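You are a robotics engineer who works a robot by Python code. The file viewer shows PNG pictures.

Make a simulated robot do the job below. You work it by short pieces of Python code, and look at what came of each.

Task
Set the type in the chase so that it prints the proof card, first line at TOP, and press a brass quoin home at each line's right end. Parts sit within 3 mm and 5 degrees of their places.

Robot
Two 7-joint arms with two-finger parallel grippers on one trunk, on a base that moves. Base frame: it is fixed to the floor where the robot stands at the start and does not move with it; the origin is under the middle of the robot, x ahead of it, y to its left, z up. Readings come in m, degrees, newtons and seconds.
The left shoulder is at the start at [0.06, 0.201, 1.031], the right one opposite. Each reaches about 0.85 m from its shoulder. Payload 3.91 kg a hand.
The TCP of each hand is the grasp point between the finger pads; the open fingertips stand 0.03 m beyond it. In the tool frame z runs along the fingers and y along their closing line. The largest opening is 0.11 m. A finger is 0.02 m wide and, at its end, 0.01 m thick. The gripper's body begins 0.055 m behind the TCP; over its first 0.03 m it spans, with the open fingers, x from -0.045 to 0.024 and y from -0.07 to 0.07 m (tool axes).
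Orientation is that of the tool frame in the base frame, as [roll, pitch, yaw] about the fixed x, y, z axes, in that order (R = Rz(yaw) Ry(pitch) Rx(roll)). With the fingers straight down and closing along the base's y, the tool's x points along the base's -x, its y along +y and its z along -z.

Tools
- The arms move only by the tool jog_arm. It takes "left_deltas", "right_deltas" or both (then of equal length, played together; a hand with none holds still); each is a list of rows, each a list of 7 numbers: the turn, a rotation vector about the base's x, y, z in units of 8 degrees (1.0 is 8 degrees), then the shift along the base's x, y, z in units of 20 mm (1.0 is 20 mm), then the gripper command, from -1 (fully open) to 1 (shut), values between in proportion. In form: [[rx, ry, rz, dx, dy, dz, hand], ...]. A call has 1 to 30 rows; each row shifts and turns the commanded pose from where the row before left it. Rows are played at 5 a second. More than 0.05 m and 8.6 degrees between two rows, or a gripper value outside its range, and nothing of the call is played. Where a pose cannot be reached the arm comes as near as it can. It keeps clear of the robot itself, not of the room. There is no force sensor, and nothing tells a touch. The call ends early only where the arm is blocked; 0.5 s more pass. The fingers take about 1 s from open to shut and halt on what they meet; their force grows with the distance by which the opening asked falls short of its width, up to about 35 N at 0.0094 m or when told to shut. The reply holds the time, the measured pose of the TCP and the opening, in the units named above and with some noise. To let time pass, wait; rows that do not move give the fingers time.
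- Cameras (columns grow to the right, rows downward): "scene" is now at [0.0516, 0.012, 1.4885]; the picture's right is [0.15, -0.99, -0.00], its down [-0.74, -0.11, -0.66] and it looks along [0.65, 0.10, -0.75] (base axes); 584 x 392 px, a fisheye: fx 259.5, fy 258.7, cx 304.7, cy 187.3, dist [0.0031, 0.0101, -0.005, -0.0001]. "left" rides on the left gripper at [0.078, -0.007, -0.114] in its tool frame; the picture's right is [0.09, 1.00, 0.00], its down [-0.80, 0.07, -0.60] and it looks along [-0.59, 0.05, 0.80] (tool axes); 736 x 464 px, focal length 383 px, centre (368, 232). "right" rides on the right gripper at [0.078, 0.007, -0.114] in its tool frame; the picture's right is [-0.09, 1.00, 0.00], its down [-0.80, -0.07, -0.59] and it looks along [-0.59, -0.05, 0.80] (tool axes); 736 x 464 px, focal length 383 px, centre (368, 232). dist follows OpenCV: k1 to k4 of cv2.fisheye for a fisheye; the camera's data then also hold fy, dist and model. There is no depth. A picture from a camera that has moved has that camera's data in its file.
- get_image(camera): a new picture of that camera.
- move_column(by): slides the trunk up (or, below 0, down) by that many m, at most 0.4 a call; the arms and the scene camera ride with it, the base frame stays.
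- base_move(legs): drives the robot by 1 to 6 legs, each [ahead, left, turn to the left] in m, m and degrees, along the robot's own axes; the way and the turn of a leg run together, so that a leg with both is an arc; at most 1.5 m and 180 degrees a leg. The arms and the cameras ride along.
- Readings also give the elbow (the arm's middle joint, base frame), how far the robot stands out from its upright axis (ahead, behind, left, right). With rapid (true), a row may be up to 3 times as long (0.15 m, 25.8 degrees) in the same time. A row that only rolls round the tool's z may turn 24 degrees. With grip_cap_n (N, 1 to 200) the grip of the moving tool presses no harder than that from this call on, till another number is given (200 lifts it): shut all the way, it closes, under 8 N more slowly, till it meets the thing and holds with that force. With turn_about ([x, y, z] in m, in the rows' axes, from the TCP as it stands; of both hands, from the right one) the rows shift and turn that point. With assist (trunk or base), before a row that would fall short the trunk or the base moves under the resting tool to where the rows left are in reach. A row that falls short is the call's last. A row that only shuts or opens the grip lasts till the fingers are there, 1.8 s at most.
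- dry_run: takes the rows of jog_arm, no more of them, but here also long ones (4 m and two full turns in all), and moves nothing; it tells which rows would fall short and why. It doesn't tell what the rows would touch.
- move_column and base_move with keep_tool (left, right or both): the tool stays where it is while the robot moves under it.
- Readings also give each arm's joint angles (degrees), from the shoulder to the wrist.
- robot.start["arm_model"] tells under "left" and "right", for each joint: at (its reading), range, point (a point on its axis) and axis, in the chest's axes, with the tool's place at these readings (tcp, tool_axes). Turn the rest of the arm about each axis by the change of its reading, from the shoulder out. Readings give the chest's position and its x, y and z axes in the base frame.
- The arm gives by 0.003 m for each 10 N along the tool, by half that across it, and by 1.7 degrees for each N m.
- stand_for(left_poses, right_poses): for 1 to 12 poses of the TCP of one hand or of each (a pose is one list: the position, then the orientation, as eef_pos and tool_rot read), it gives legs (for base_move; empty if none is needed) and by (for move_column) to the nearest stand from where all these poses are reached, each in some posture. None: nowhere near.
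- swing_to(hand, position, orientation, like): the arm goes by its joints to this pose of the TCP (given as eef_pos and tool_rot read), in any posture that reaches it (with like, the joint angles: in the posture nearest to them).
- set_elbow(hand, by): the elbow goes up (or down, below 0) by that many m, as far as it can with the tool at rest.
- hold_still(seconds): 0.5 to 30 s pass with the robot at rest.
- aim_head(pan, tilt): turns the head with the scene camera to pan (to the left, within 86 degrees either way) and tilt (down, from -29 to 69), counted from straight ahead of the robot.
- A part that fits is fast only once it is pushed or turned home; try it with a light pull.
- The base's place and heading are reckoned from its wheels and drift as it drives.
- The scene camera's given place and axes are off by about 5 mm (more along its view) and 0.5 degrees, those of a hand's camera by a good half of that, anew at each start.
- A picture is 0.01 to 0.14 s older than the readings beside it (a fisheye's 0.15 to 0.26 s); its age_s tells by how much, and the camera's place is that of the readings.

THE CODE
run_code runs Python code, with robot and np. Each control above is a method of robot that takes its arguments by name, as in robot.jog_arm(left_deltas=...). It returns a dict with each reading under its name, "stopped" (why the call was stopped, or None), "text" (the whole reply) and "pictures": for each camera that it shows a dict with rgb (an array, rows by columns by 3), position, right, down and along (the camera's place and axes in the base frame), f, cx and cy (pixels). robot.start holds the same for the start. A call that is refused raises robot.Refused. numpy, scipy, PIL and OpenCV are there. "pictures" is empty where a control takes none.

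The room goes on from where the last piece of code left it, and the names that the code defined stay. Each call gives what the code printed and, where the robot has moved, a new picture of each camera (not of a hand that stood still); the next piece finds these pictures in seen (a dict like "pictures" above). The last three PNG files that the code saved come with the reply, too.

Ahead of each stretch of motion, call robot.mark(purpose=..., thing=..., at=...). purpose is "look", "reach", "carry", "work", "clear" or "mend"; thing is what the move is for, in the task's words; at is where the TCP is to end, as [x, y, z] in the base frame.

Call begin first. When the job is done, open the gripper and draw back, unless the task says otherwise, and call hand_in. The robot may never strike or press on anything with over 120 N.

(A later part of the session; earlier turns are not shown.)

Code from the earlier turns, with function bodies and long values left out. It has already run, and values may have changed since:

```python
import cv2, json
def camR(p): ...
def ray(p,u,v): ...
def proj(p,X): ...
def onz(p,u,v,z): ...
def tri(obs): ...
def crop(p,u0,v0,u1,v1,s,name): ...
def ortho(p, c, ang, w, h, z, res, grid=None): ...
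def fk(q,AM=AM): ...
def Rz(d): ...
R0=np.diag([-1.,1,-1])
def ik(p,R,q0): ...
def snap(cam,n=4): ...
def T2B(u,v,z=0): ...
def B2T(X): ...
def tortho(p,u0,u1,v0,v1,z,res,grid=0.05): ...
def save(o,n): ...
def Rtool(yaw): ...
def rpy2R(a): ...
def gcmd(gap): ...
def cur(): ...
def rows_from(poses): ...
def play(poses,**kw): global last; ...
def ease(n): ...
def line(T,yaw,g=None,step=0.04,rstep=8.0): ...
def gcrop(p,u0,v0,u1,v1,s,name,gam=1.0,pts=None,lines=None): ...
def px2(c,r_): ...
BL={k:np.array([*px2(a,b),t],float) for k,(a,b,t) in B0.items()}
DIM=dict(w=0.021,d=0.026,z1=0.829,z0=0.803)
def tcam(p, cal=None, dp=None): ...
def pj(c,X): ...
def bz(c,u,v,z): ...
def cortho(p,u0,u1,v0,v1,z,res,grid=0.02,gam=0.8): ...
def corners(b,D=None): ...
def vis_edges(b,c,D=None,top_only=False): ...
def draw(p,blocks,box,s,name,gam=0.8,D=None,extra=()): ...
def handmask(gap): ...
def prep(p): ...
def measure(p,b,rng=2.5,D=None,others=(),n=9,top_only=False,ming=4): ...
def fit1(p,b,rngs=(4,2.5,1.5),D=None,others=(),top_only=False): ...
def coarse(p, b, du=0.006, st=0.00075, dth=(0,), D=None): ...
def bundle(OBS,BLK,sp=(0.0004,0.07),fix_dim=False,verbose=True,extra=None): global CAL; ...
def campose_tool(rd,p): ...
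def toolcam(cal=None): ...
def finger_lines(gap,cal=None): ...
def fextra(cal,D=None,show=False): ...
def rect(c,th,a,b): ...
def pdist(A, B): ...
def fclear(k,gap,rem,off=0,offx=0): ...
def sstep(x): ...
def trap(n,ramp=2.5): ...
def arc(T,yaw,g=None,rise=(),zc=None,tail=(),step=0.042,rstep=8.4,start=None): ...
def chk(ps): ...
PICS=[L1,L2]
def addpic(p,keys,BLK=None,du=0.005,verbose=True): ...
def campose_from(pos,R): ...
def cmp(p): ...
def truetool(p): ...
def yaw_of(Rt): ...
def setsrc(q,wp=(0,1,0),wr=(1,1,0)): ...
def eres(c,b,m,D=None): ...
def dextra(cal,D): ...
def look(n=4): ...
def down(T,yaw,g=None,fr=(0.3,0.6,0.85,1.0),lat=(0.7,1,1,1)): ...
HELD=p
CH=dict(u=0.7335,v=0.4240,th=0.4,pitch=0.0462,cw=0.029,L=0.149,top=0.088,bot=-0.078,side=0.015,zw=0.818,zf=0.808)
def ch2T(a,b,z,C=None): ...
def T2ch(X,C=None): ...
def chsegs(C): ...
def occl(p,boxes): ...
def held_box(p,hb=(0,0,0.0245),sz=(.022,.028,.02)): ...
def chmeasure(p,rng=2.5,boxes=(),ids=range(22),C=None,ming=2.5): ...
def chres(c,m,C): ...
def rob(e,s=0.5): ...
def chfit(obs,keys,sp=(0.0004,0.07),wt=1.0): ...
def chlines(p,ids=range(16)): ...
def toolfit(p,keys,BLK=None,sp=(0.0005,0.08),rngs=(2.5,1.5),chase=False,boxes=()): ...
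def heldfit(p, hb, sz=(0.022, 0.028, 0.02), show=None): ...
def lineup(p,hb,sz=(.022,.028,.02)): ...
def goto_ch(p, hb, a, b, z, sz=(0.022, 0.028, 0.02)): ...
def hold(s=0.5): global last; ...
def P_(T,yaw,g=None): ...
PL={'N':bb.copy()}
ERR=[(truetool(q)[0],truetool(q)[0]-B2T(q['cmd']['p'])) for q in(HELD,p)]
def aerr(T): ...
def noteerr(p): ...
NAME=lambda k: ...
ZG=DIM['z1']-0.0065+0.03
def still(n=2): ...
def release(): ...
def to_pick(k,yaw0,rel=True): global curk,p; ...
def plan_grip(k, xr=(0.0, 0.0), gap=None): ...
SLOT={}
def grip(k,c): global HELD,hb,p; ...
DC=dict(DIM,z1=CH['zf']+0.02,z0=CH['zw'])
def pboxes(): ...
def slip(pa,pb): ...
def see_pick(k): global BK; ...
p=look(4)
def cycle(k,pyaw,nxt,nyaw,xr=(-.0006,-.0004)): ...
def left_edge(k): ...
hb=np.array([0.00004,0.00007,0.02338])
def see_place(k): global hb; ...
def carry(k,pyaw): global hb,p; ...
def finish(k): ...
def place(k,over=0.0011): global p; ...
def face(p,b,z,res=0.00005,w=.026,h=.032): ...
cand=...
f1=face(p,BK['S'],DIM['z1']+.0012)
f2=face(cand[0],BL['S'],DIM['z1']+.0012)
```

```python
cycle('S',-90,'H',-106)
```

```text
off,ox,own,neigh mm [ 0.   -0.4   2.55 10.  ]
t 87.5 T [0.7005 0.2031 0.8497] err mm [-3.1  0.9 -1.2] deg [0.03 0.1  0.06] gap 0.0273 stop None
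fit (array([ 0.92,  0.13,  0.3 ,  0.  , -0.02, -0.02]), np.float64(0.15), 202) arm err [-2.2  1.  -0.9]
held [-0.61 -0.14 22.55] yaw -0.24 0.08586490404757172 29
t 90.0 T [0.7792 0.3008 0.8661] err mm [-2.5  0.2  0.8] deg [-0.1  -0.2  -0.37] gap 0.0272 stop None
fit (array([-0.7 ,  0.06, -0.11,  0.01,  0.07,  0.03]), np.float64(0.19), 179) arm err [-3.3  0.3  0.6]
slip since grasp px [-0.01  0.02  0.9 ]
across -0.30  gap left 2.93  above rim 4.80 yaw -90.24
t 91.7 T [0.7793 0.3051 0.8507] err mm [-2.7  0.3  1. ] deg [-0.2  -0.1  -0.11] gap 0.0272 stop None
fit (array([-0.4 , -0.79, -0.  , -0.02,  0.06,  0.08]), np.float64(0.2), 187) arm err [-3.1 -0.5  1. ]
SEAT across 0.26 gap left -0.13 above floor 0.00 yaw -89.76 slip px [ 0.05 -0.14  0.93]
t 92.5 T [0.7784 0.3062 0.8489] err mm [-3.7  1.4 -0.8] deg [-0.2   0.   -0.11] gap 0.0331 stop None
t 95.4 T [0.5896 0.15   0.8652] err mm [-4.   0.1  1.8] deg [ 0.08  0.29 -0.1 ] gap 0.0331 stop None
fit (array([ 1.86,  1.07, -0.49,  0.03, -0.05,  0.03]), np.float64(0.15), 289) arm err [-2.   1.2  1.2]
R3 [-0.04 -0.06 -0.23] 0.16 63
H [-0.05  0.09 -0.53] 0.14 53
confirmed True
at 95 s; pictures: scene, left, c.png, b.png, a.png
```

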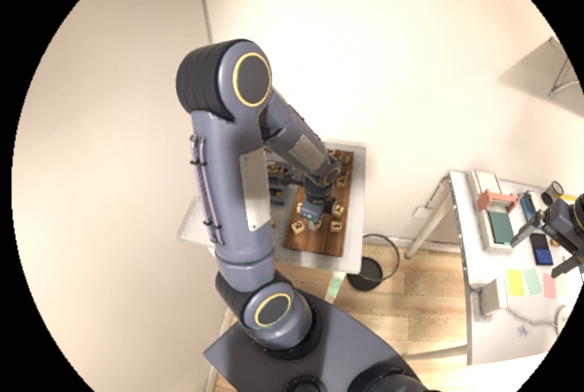

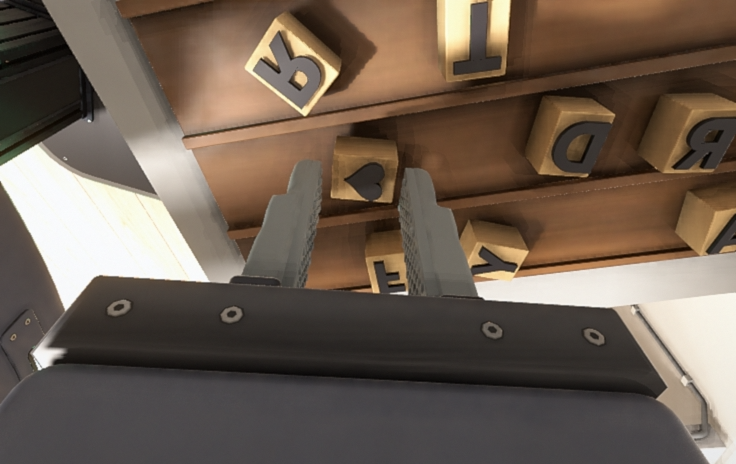

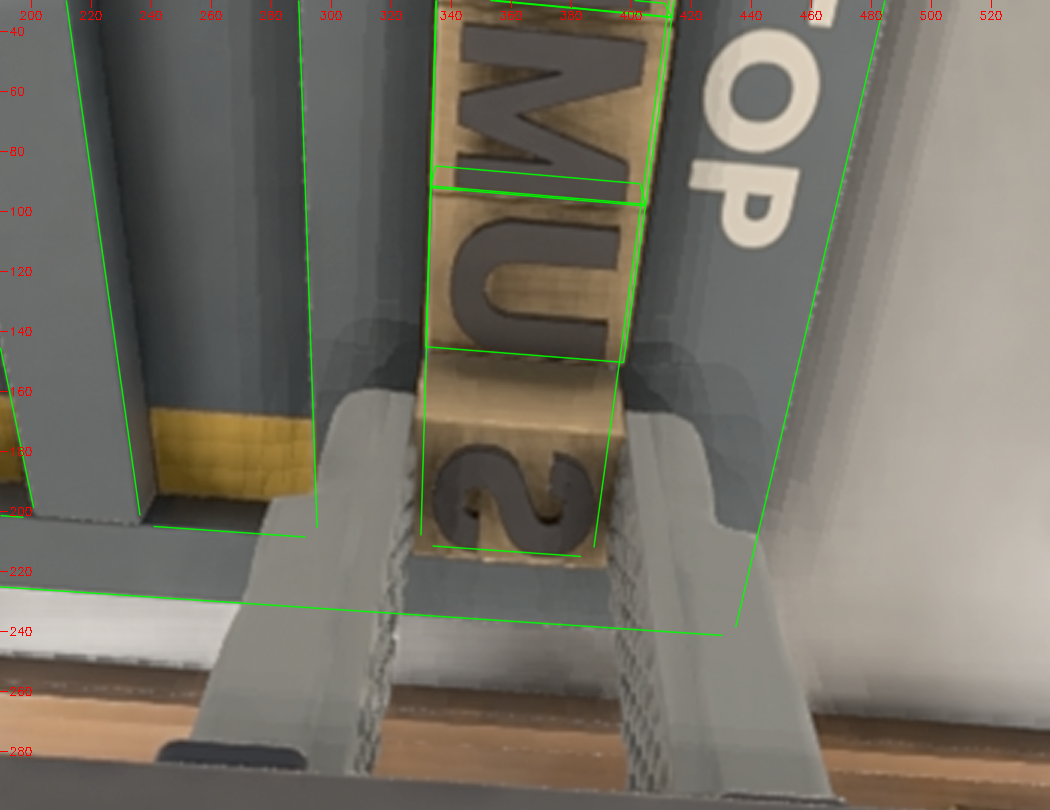

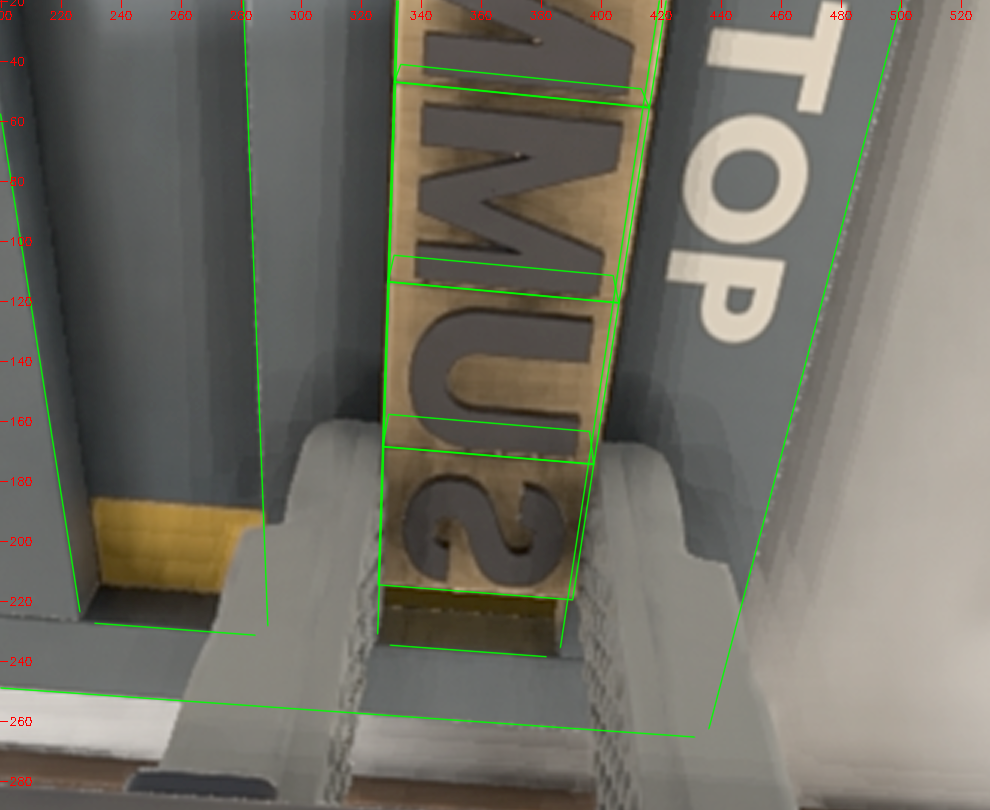

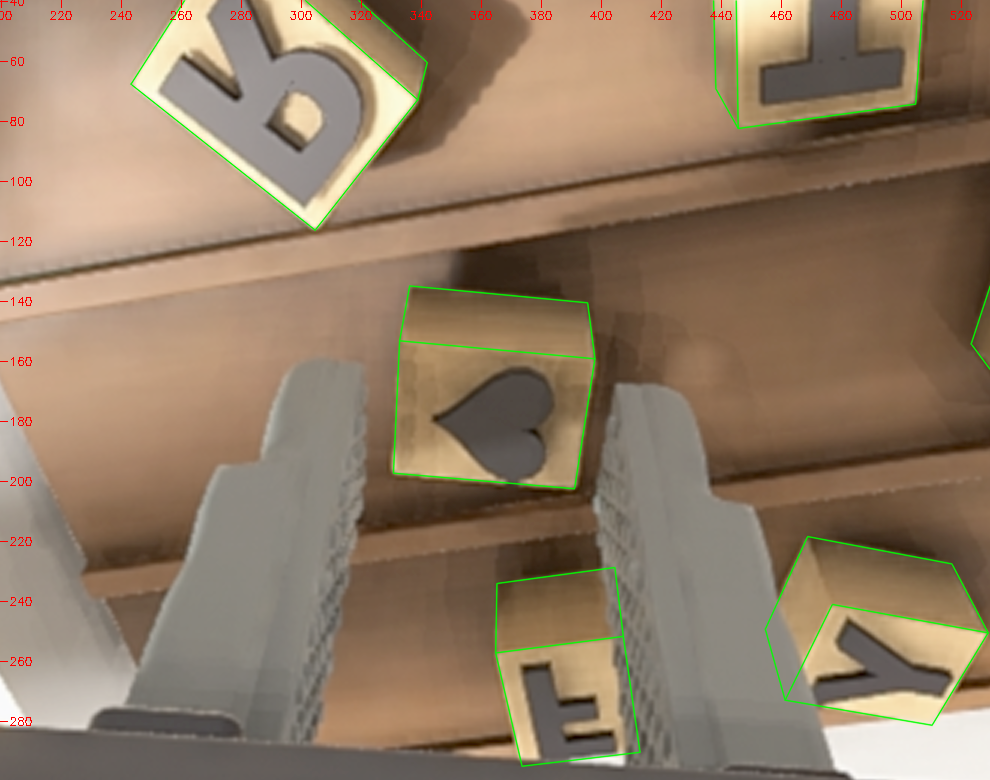

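```python
def carry(k,pyaw):
    global p,hb
    ln,i=SLOT[k];p0,y0=cur()
    assert abs((y0-BL[k][2]-pyaw+180)%360-180)<5,(y0,BL[k][2])
    yaw=pyaw+CH['th'];Rt=Rz(yaw)@R0
    T=ch2T(ln*CH['pitch'],left_edge(k)-0.011-0.0033,CH['zw']+0.0042)-Rt@(hb+[0,0,.02]);Tf=T-[0,0,.0145];T=T-aerr(T)
    ps=arc(T,yaw,rise=(0.008,0.022,0.034),zc=ZG+0.048,tail=(0.021,0.011,0.003),rstep=8.55);ps+=[ps[-1]]*2
    robot.mark(purpose='carry',thing=NAME(k),at=T2B(*Tf).tolist())
    if len(ps)==31: del ps[2]
    if len(ps)>30:
        chk(ps);play(ps[:3]);ps=ps[3:][:30]
    chk(ps);play(ps);p=look(6);see_place(k)
cycle('H',-90,'Y',-113)
```

```text
off,ox,own,neigh mm [ 0.   -0.4   2.55 10.  ]
t 97.3 T [0.5922 0.1498 0.8511] err mm [-1.7  1.6  1.4] deg [ 0.08  0.29 -0.08] gap 0.0271 stop None
fit (array([ 0.04, -0.32, -0.59,  0.01,  0.01,  0.05]), np.float64(0.15), 245) arm err [-1.6  1.3  0.8]
held [ 0.74 -0.02 23.05] yaw -0.19 0.07719734197926878 30
t 100.9 T [0.6872 0.4109 0.8647] err mm [-2.5  1.9  0.1] deg [0.1  0.1  0.13] gap 0.0271 stop None
fit (array([-0.95,  0.05,  0.56, -0.03,  0.01, -0.  ]), np.float64(0.21), 86) arm err [-3.5  1.8  0.7]
slip since grasp px [-0.   -0.02  0.93]
across -0.95  gap left 2.18  above rim 3.63 yaw -89.79
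t 102.6 T [0.688  0.4136 0.8519] err mm [-3.   1.3  1.7] deg [ 0.    0.1  -0.16] gap 0.0271 stop None
fit (array([-1.01, -0.5 ,  0.04, -0.03,  0.04,  0.02]), np.float64(0.2), 79) arm err [-4.   0.8  1.8]
SEAT across -0.28 gap left -0.00 above floor 0.76 yaw -90.32 slip px [ 0.04 -0.03  0.99]
t 103.4 T [0.6877 0.4126 0.8507] err mm [-3.2  0.3  0.5] deg [ 0.    0.2  -0.16] gap 0.0331 stop None
t 106.9 T [0.6486 0.0894 0.8643] err mm [-2.8 -0.3  1. ] deg [-0.   -0.   -0.09] gap 0.0331 stop None
fit (array([ 0.68,  1.03, -1.09,  0.03,  0.07,  0.12]), np.float64(0.21), 210) arm err [-2.1  0.7 -0.1]
Y [-0.12  0.22 -0.84] 0.13 54
F [ 0.04  0.1  -0.12] 0.13 44
confirmed True
at 107 s; pictures: scene, left, c.png, b.png, a.png
```

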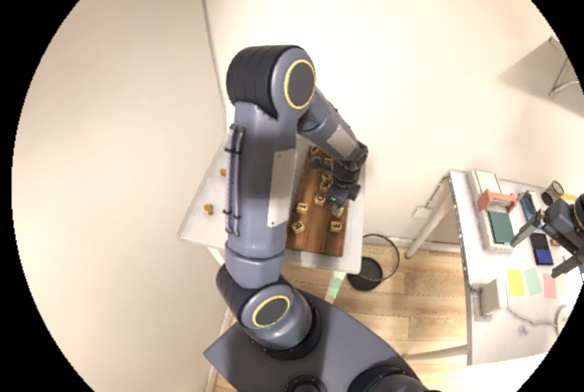

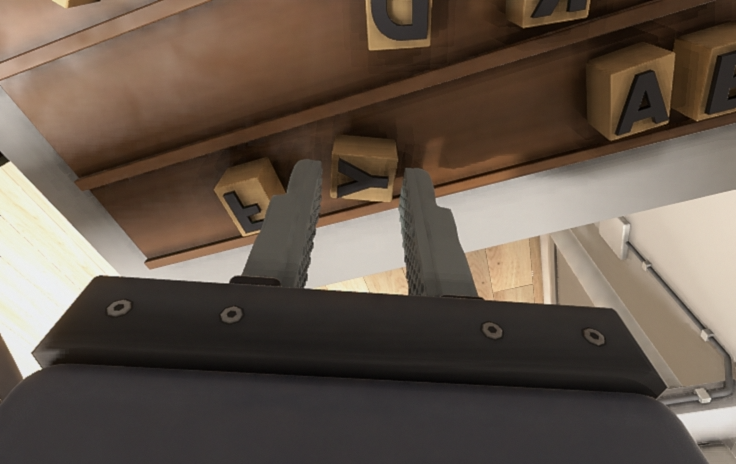

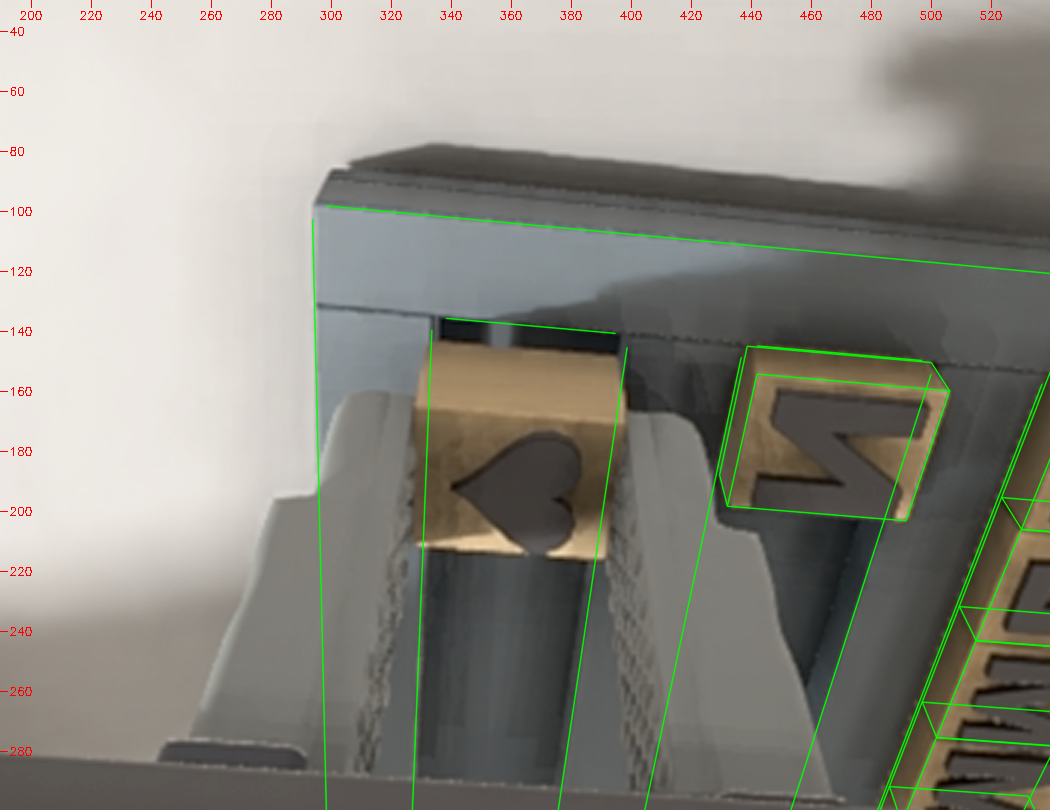

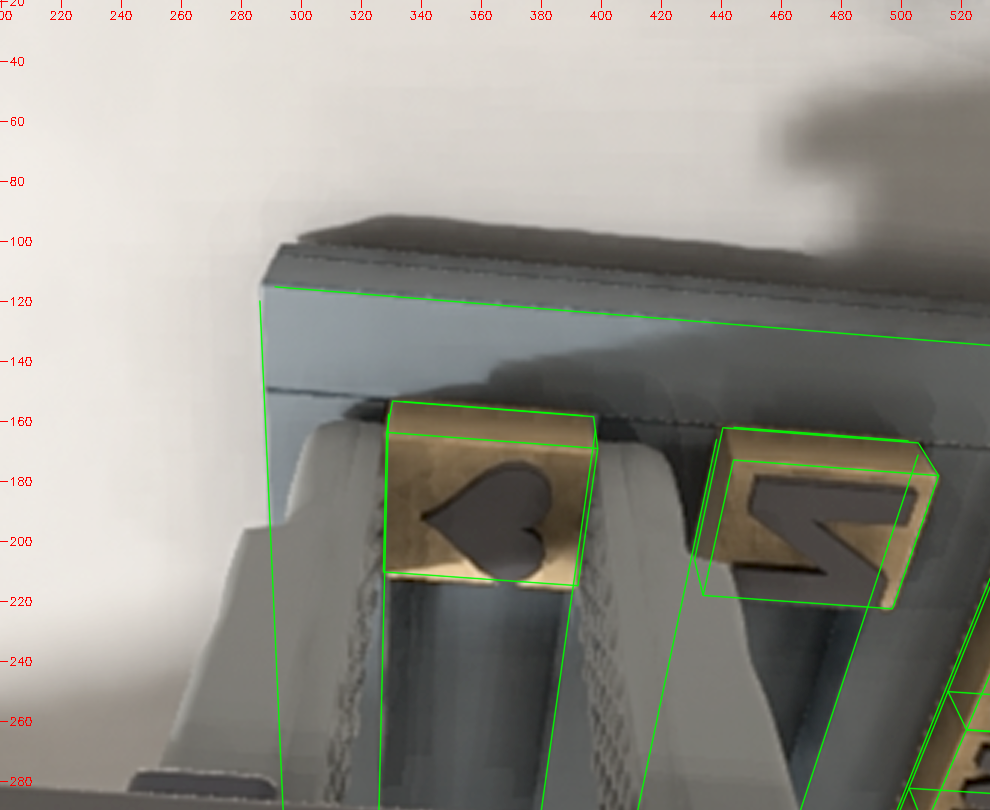

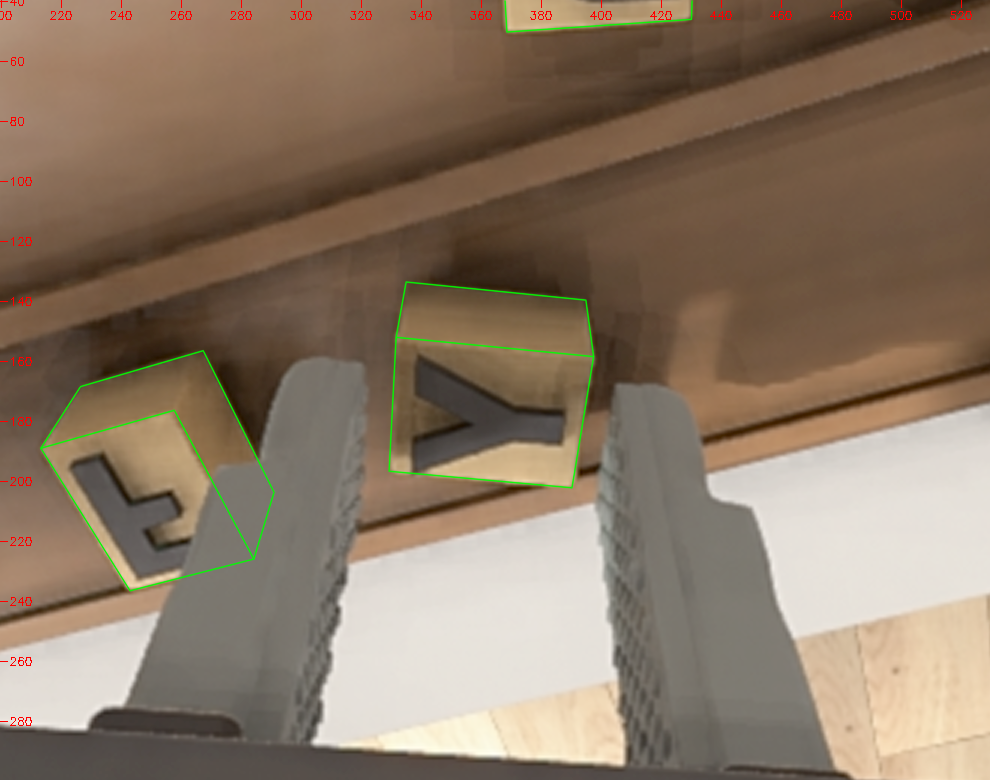

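```python
def aerr(T):
    n=len(ERR);w=np.array([np.exp((i-n)/8)/(np.linalg.norm((a-T)[:2])**2+0.07**2)**2 for i,(a,e) in enumerate(ERR)]);return np.average([e for a,e in ERR],0,weights=w)
cycle('Y',90,'T',-3)
```

```text
off,ox,own,neigh mm [ 0.   -0.4   2.55 10.  ]
t 108.6 T [0.6497 0.0892 0.8536] err mm [-2.1 -0.7  2.5] deg [-0.13 -0.05 -0.02] gap 0.027 stop None
fit (array([ 0.23,  0.75, -1.82,  0.04,  0.07,  0.11]), np.float64(0.23), 160) arm err [-1.9  0.1  0.7]
held [-0.05  0.02 24.32] yaw -0.4 0.11766179434308563 34
t 109.7 T [0.6501 0.0901 0.8862] err mm [-1.7  0.2  1.1] deg [-0.14  0.17 -0.02] gap 0.027 stop None
t 115.9 T [0.6886 0.3892 0.8662] err mm [-2.1  1.9  0.3] deg [ 0.3  -0.1   0.03] gap 0.027 stop None
fit (array([-0.38,  0.01, -0.73, -0.01, -0.  ,  0.07]), np.float64(0.2), 136) arm err [-2.6  1.8 -0.5]
slip since grasp px [-0.02  0.02  0.79]
across 1.09  gap left 2.31  above rim 2.51 yaw 90.17
t 117.7 T [0.688  0.3917 0.852 ] err mm [-1.3  0.9  0.1] deg [ 0.3 -0.2  0.2] gap 0.027 stop None
fit (array([-1.05,  0.05,  0.73,  0.02, -0.01,  0.05]), np.float64(0.18), 133) arm err [-2.5  1.   0.9]
SEAT across 0.01 gap left -0.25 above floor 0.27 yaw 90.19 slip px [-0.   -0.    0.96]
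t 118.5 T [0.6881 0.3917 0.8522] err mm [-1.2  1.   0.3] deg [0.1 0.2 0.2] gap 0.0332 stop None
t 122.7 T [0.6435 0.1968 0.8637] err mm [-0.7 -0.6  0.1] deg [-0.   -0.1   0.27] gap 0.0332 stop None
fit (array([-0.74,  1.05, -0.04,  0.03,  0.01,  0.06]), np.float64(0.11), 171) arm err [-1.4  0.6  0.1]
T [-0.02  0.   -0.36] 0.1 63
confirmed True
at 123 s; pictures: scene, left, c.png, b.png, a.png
```

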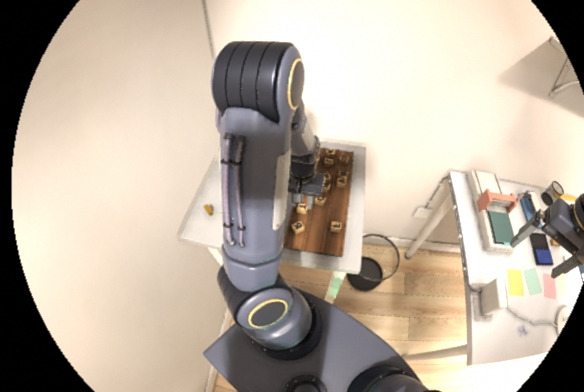

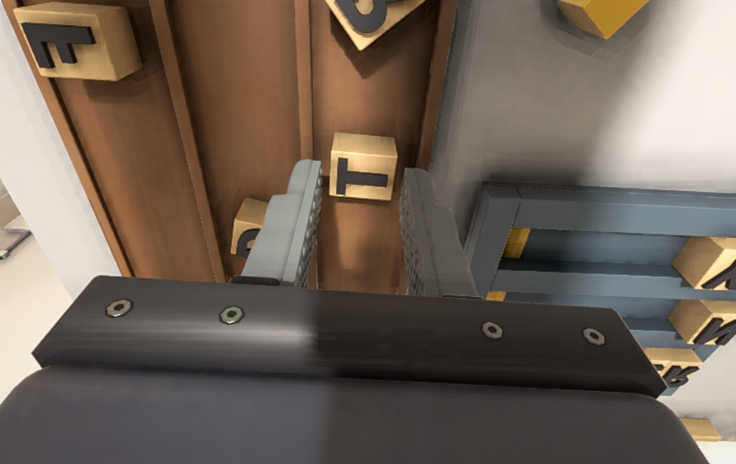

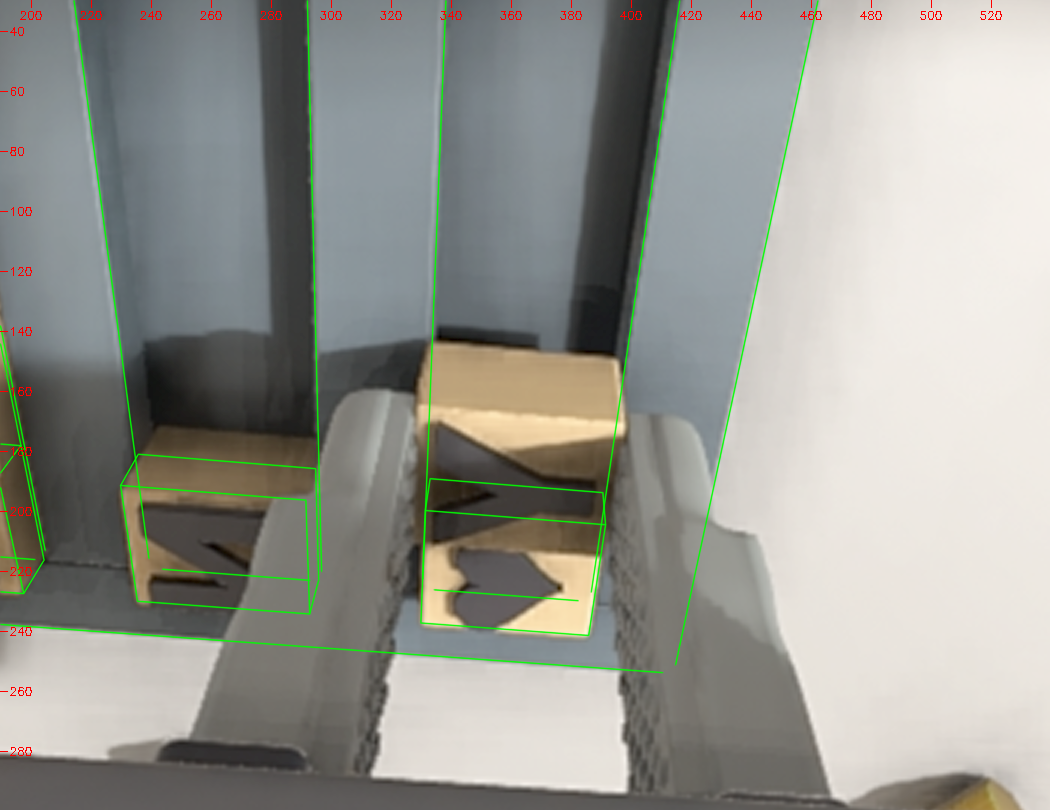

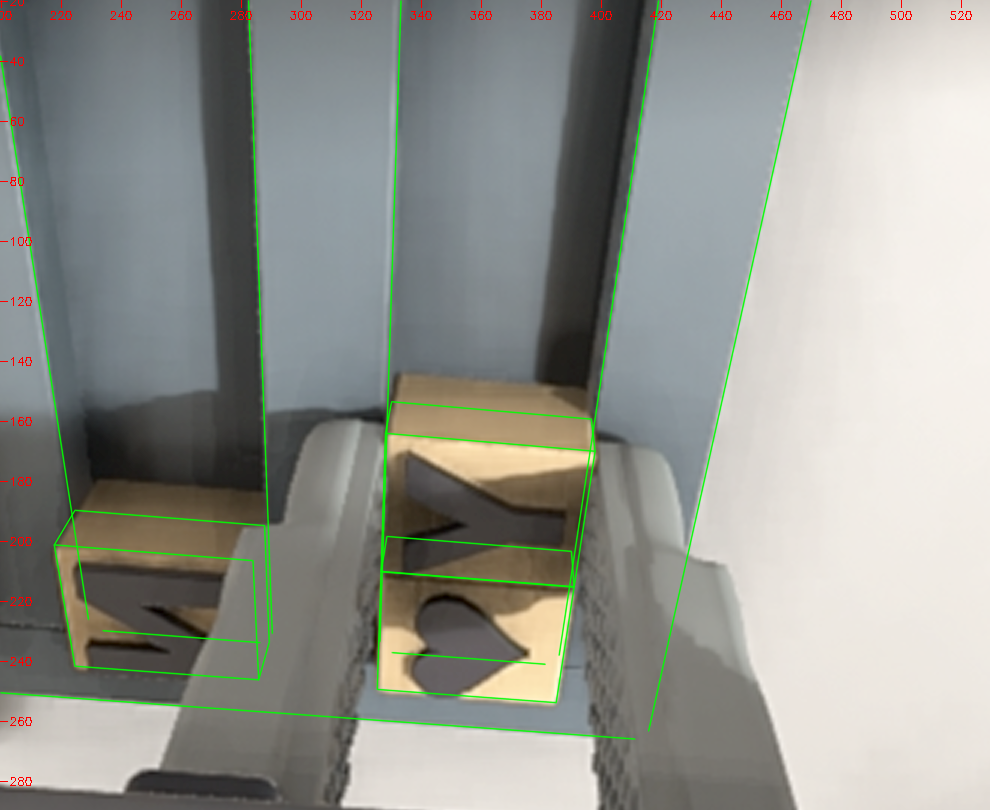

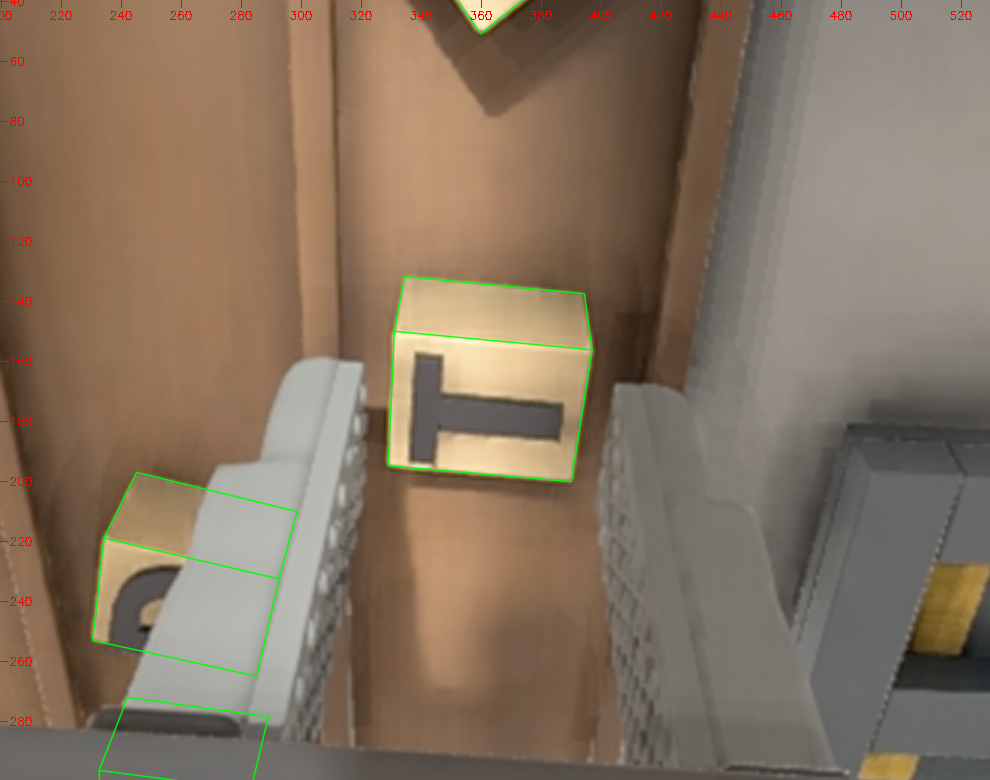

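```python
cycle('T',90,'R3',38)
```

```text
off,ox,own,neigh mm [ 0.  -0.4  2.6 10. ]
t 124.5 T [0.6418 0.198  0.8521] err mm [-1.4  0.5  1.2] deg [0.01 0.2  0.26] gap 0.0272 stop None
fit (array([-0.4 ,  0.32, -0.58,  0.02, -0.  ,  0.03]), np.float64(0.14), 108) arm err [-1.8  0.9  0.6]
held [-0.81  0.07 24.08] yaw 0.27 0.14217897635929977 36
t 128.8 T [0.6876 0.3659 0.8676] err mm [-2.1  1.5  1.2] deg [-0.1   0.    0.33] gap 0.0272 stop None
fit (array([-0.49,  0.46, -0.38, -0.01, -0.02,  0.1 ]), np.float64(0.2), 150) arm err [-2.7  1.9  0.8]
slip since grasp px [-0.17  0.03  0.75]
across 0.12  gap left 2.67  above rim 4.51 yaw 90.45
t 130.5 T [0.6874 0.3705 0.8524] err mm [-2.3  2.3  1.3] deg [-0.   -0.1   0.18] gap 0.0272 stop None
fit (array([-0.41,  0.  , -0.18, -0.02,  0.01,  0.07]), np.float64(0.21), 117) arm err [-2.8  2.3  1.1]
SEAT across -0.03 gap left -1.43 above floor -0.05 yaw 89.79 slip px [0.   0.08 0.96]
t 131.3 T [0.6876 0.3699 0.8532] err mm [-2.   1.7  2.1] deg [0.   0.   0.18] gap 0.0333 stop None
t 134.8 T [0.5746 0.2    0.8655] err mm [-1.4  1.4  2.1] deg [ 0.28 -0.03  0.42] gap 0.0333 stop None
fit (array([-0.54,  0.29, -0.59, -0.  ,  0.03,  0.01]), np.float64(0.12), 160) arm err [-2.   1.7  1.5]
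R3 [ 0.01  0.01 -0.08] 0.16 57
confirmed True
at 135 s; pictures: scene, left, c.png, b.png, a.png
```

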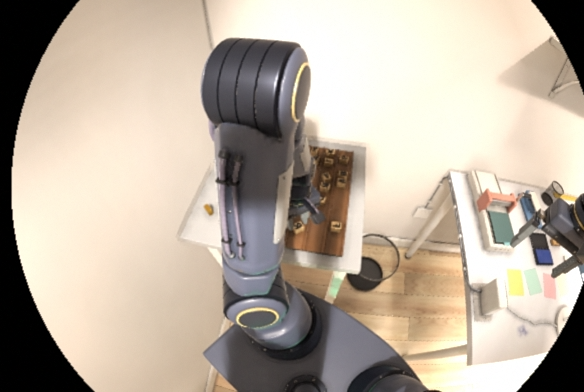

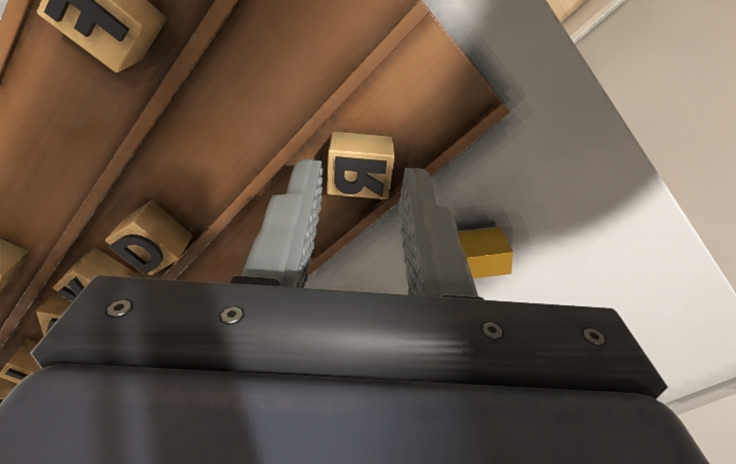

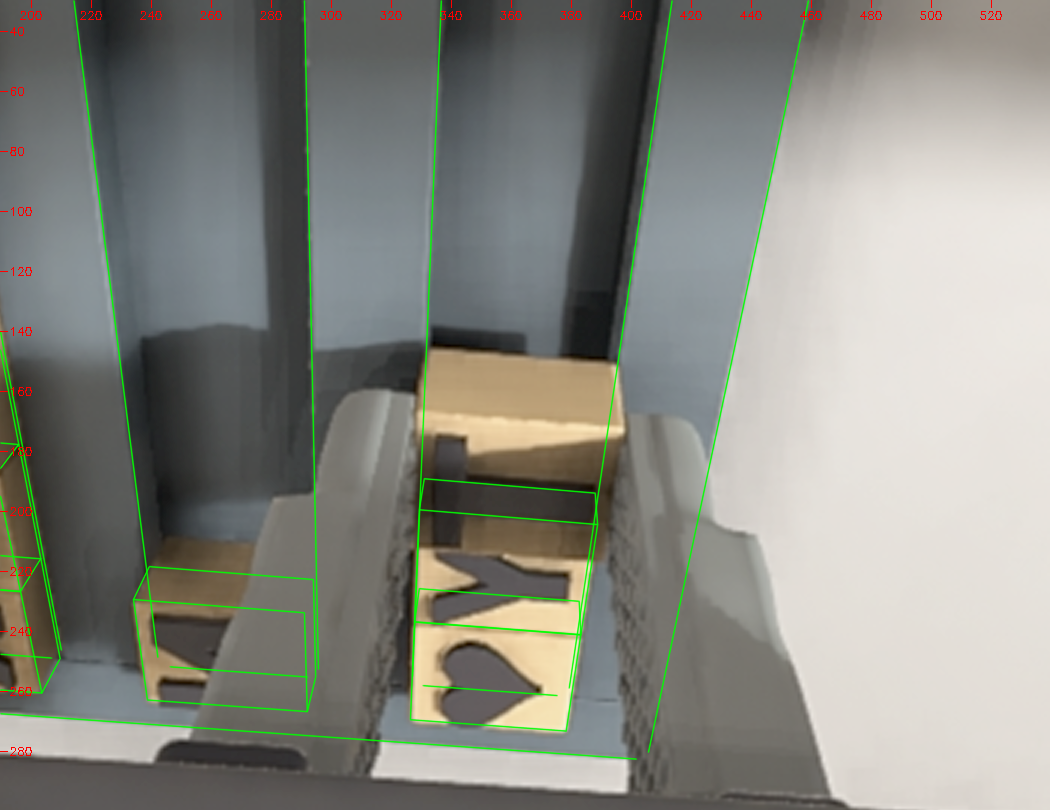

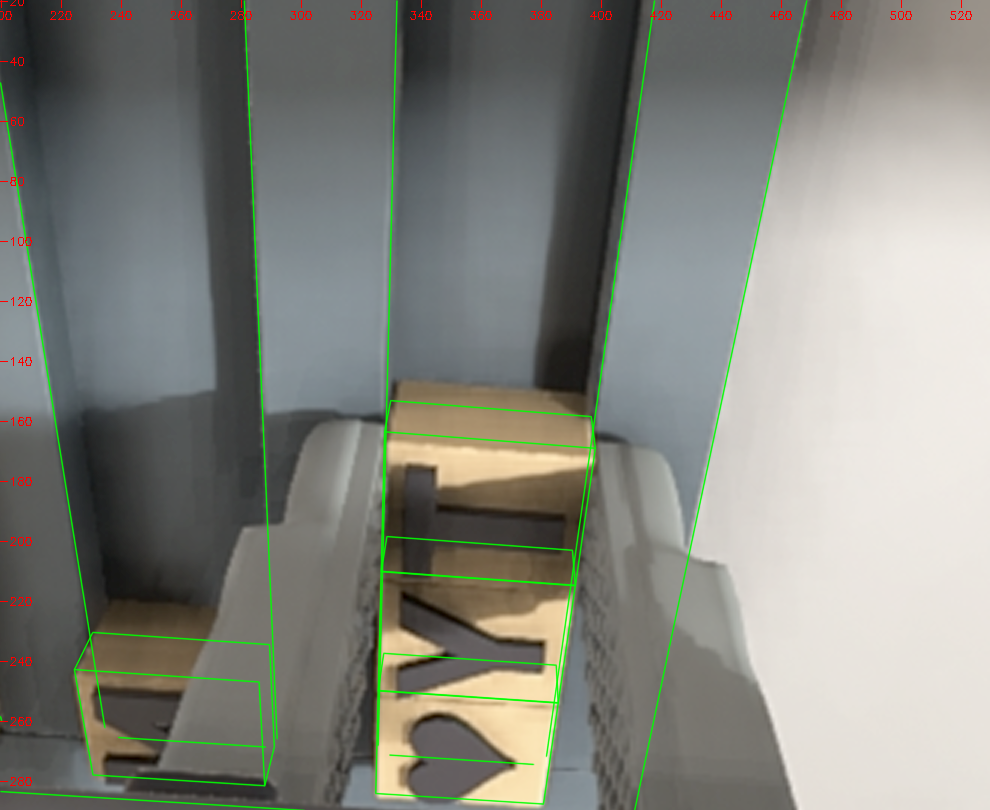

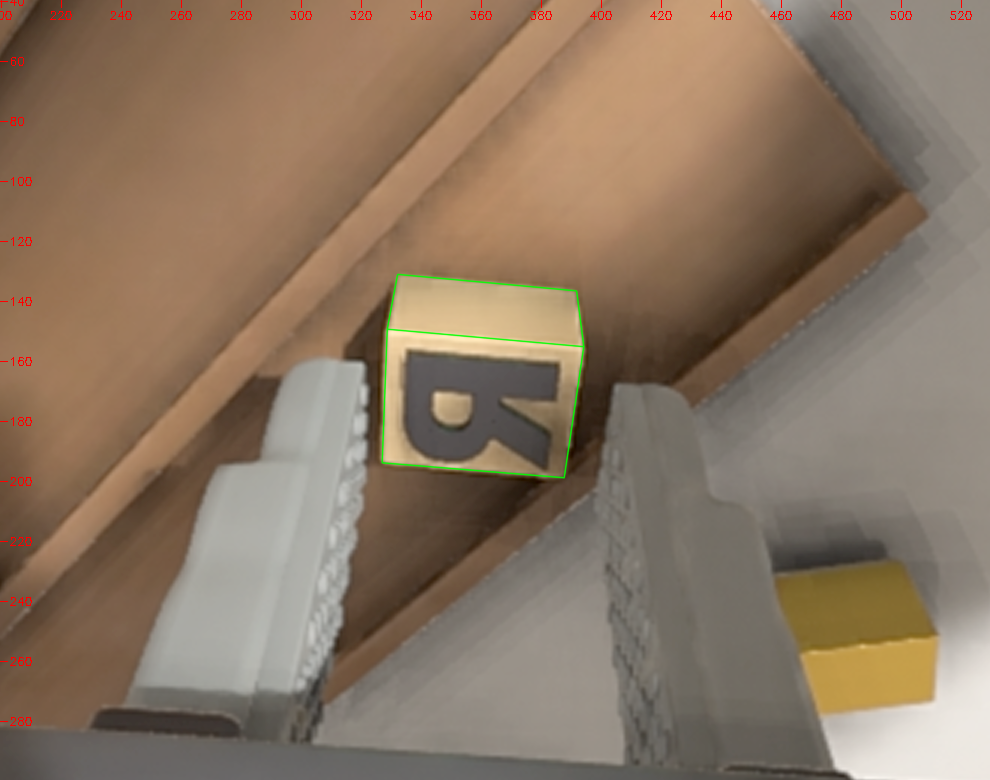

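```python
place.__defaults__=(0.0007,)
cycle('R3',90,'A2',4)
print(toolfit(PICS[-3],[],chase=True,boxes=pboxes()+[held_box(PICS[-3],hb)],sp=(.002,.08),rngs=(4,2.5,1.5)))
gcrop(PICS[-3],100,0,640,300,2.2,'c.png',0.7,lines=chlines(PICS[-3]))
```

```text
off,ox,own,neigh mm [ 0.   -0.4   2.65 10.  ]
t 136.8 T [0.5746 0.1991 0.851 ] err mm [-1.4  1.5  1.5] deg [0.08 0.06 0.2 ] gap 0.0271 stop None
fit (array([ 0.48,  0.26, -0.1 ,  0.  , -0.  ,  0.02]), np.float64(0.1), 96) arm err [-0.9  1.8  1.4]
held [ 0.18  0.13 23.46] yaw -1.04 0.15005225221692733 37
t 140.1 T [0.6885 0.344  0.8658] err mm [-1.2  1.   0.3] deg [ 0.1  -0.   -0.07] gap 0.0271 stop None
fit (array([-0.58,  0.  , -0.43, -0.03,  0.01,  0.08]), np.float64(0.22), 135) arm err [-1.9  1.  -0.2]
slip since grasp px [-0.16  0.05  0.66]
across 0.93  gap left 3.99  above rim 3.25 yaw 90.09
t 141.8 T [0.6869 0.3497 0.8515] err mm [-1.6  2.   0.6] deg [0.   0.   0.02] gap 0.027 stop None
fit (array([ 0.14, -0.  , -0.01, -0.02, -0.01,  0.08]), np.float64(0.24), 120) arm err [-1.6  2.   0.5]
SEAT across 0.13 gap left -1.67 above floor -0.16 yaw 90.08 slip px [ 0.1  -0.07  0.96]
t 142.8 T [0.6877 0.35   0.8519] err mm [-0.8  2.4  1. ] deg [0.   0.   0.02] gap 0.0332 stop None
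t 146.4 T [0.7615 0.092  0.8645] err mm [-2.3  2.2  1. ] deg [ 0.09  0.11 -0.08] gap 0.0332 stop None
fit (array([ 0.41, -0.42, -0.45, -0.03, -0.01,  0.03]), np.float64(0.19), 212) arm err [-1.9  1.8  0.5]
A1 [-0.07  0.08 -0.03] 0.09 39
B [ 0.   -0.1   0.03] 0.11 32
A2 [-0.   -0.14 -0.94] 0.13 53
confirmed True
(array([-0.63,  0.  , -0.48, -0.03, -0.01,  0.08]), np.float64(0.23), 135)
at 146 s; pictures: scene, left, b.png, a.png, c.png
```

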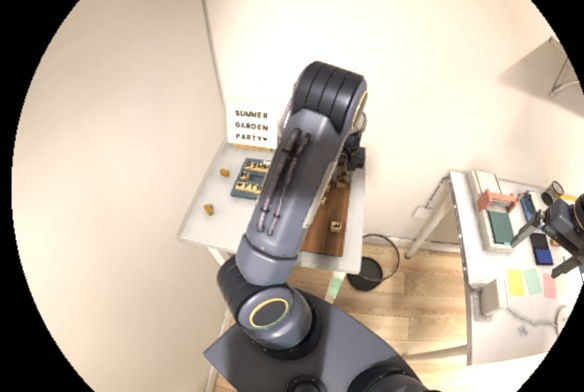

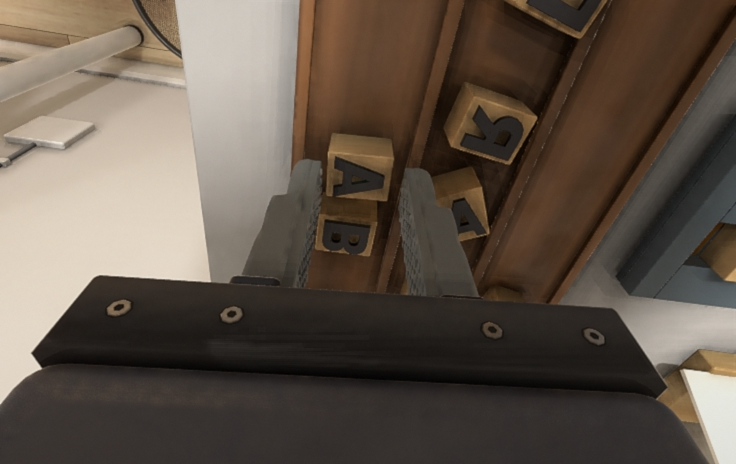

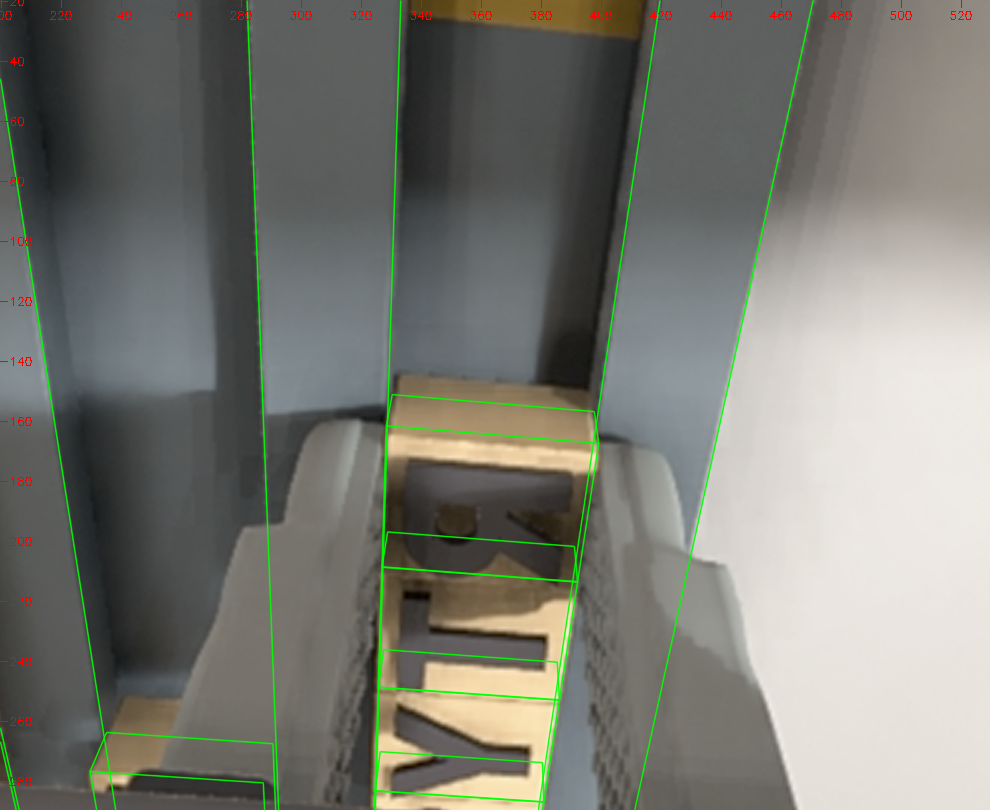

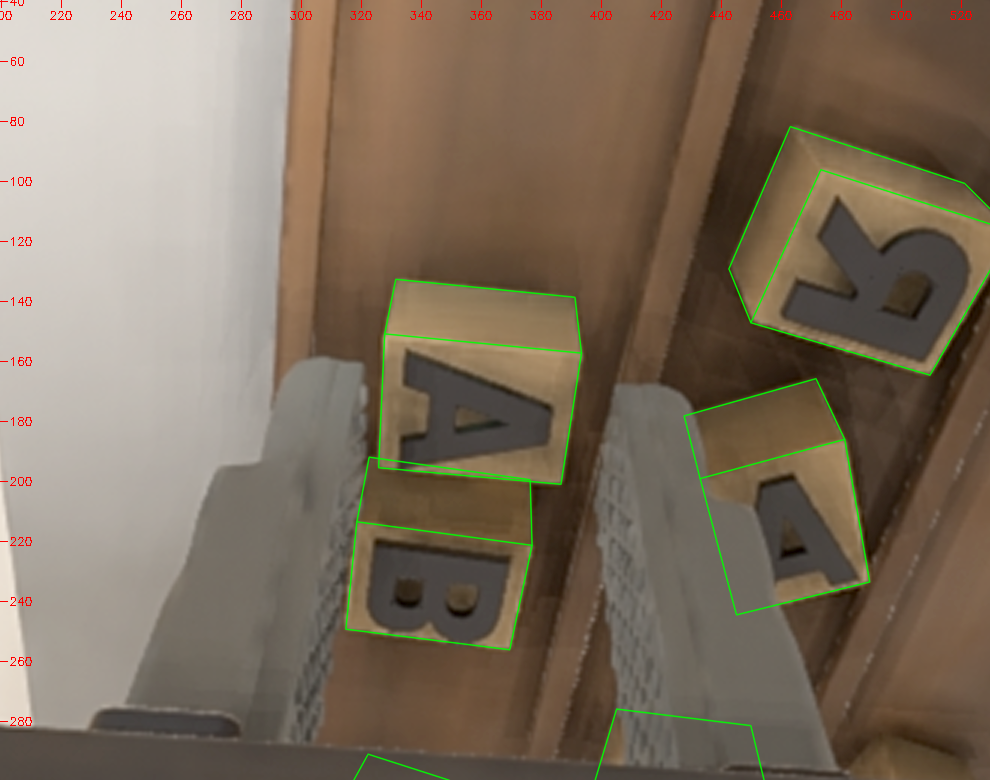

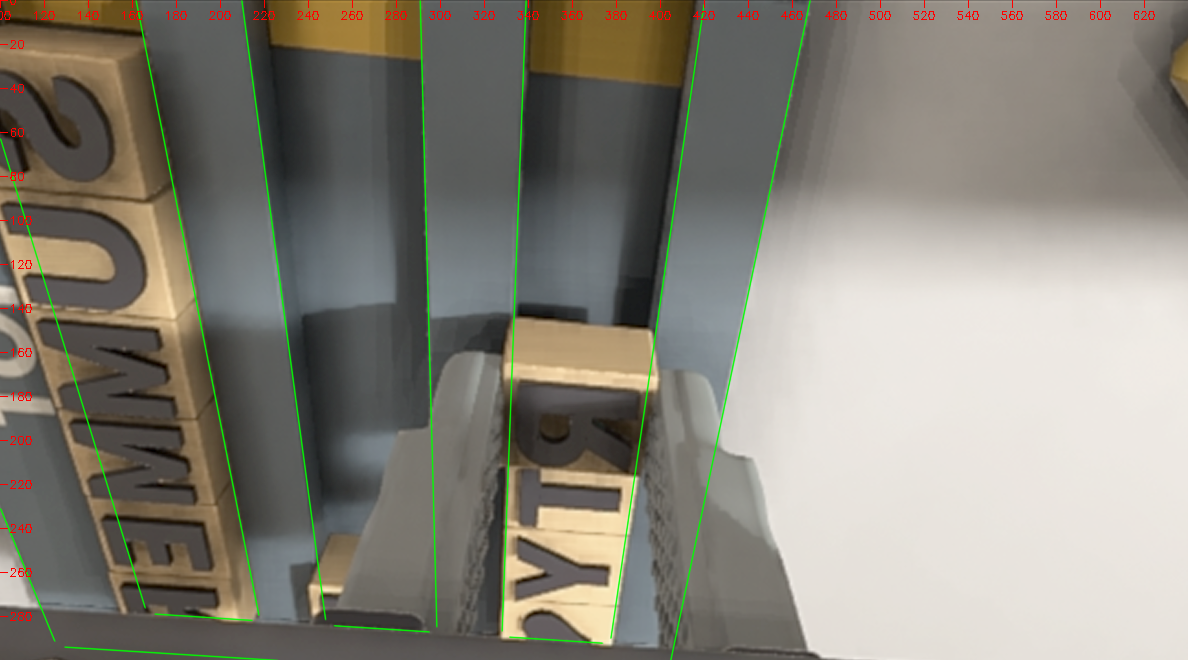

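```python
for i,q in enumerate(PICS):
    t,Rt=truetool(q);print(i,t.round(3),round(yaw_of(Rt)),q['gap'],'dp' in q,end=' | ')
Q1=np.array([0.578,0.287,0.82])
ims=[]
for i,q in enumerate(PICS):
    x=pj(tcam(q),Q1);prep(q)
    if 30<x[0]<706 and 10<x[1]<280 and ((Q1-tcam(q)[0])@tcam(q)[1])[2]>0: ims.append((i,x.round()))
print(ims)
tiles=[]
for i,x in ims[:12]:
    u,v=int(x[0]),int(x[1]);tiles.append(gcrop(PICS[i],u-65,v-55,u+65,v+55,3,None,0.8));cv2.putText(tiles[-1],str(i),(350,320),0,0.7,(0,0,255),2)
while len(tiles)%4: tiles.append(tiles[0]*0)
save(np.vstack([np.hstack(tiles[j:j+4]) for j in range(0,len(tiles),4)]),'a.png')
```

```text
0 [0.607 0.061 1.148] -31 0.11 True | 1 [0.72  0.16  0.976] -90 0.0405 True | 2 [0.629 0.15  0.876] 5 0.0342 True | 3 [0.629 0.15  0.851] 5 0.0342 True | 4 [0.631 0.15  0.851] 5 0.0272 True | 5 [0.733 0.406 0.879] -90 0.0272 True | 6 [0.733 0.412 0.865] -90 0.0272 True | 7 [0.733 0.411 0.865] -90 0.0272 True | 8 [0.733 0.413 0.852] -90 0.0272 True | 9 [0.763 0.196 0.865] -61 0.033 True | 10 [0.76  0.198 0.85 ] -61 0.027 True | 11 [0.78  0.414 0.864] -90 0.027 True | 12 [0.78  0.414 0.864] -90 0.027 True | 13 [0.78  0.414 0.864] -90 0.027 True | 14 [0.78  0.416 0.851] -91 0.027 True | 15 [0.804 0.198 0.863] -83 0.0332 True | 16 [0.775 0.201 0.863] -86 0.0332 True | 17 [0.773 0.201 0.85 ] -86 0.027 True | 18 [0.779 0.386 0.865] 90 0.027 True | 19 [0.779 0.391 0.851] 90 0.027 True | 20 [0.536 0.142 0.863] 76 0.0333 True | 21 [0.537 0.142 0.85 ] 75 0.0271 True | 22 [0.779 0.368 0.864] 90 0.0271 True | 23 [0.78  0.369 0.851] 90 0.0271 True | 24 [0.531 0.096 0.864] -33 0.0333 True | 25 [0.532 0.095 0.851] -32 0.0271 True | 26 [0.778 0.343 0.862] -90 0.0271 True | 27 [0.779 0.348 0.854] -90 0.0271 True | 28 [0.721 0.094 0.863] -100 0.0333 True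 | 29 [0.721 0.093 0.852] -101 0.027 True | 30 [0.778 0.321 0.866] -90 0.027 True | 31 [0.779 0.325 0.853] -90 0.027 True | 32 [0.701 0.203 0.863] -106 0.0331 True | 33 [0.701 0.203 0.85 ] -107 0.0273 True | 34 [0.778 0.301 0.866] -91 0.0272 True | 35 [0.779 0.304 0.851] -90 0.0272 True | 36 [0.592 0.151 0.865] -106 0.0331 True | 37 [0.592 0.149 0.85 ] -106 0.0271 True | 38 [0.686 0.411 0.865] -90 0.0271 True | 39 [0.687 0.413 0.852] -91 0.0271 True | 40 [0.649 0.09  0.863] -113 0.0331 True | 41 [0.65  0.09  0.852] -114 0.027 True | 42 [0.688 0.389 0.865] 90 0.027 True | 43 [0.687 0.392 0.853] 90 0.027 True | 44 [0.643 0.198 0.864] -2 0.0332 True | 45 [0.641 0.198 0.852] -3 0.0272 True | 46 [0.687 0.366 0.867] 90 0.0272 True | 47 [0.687 0.371 0.852] 89 0.0272 True | 48 [0.574 0.2   0.865] 39 0.0333 True | 49 [0.575 0.199 0.851] 38 0.0271 True | 50 [0.688 0.344 0.865] 90 0.0271 True | 51 [0.687 0.35  0.851] 90 0.027 True | 52 [0.762 0.092 0.864] 4 0.0332 True | [(2, array([687., 102.])), (44, array([615.,  19.])), (45, array([629.,  25.])), (48, array([469., 270.])), (50, array([658.,  56.])), (51, array([688.,  48.]))]
at 146 s; pictures: a.png
```

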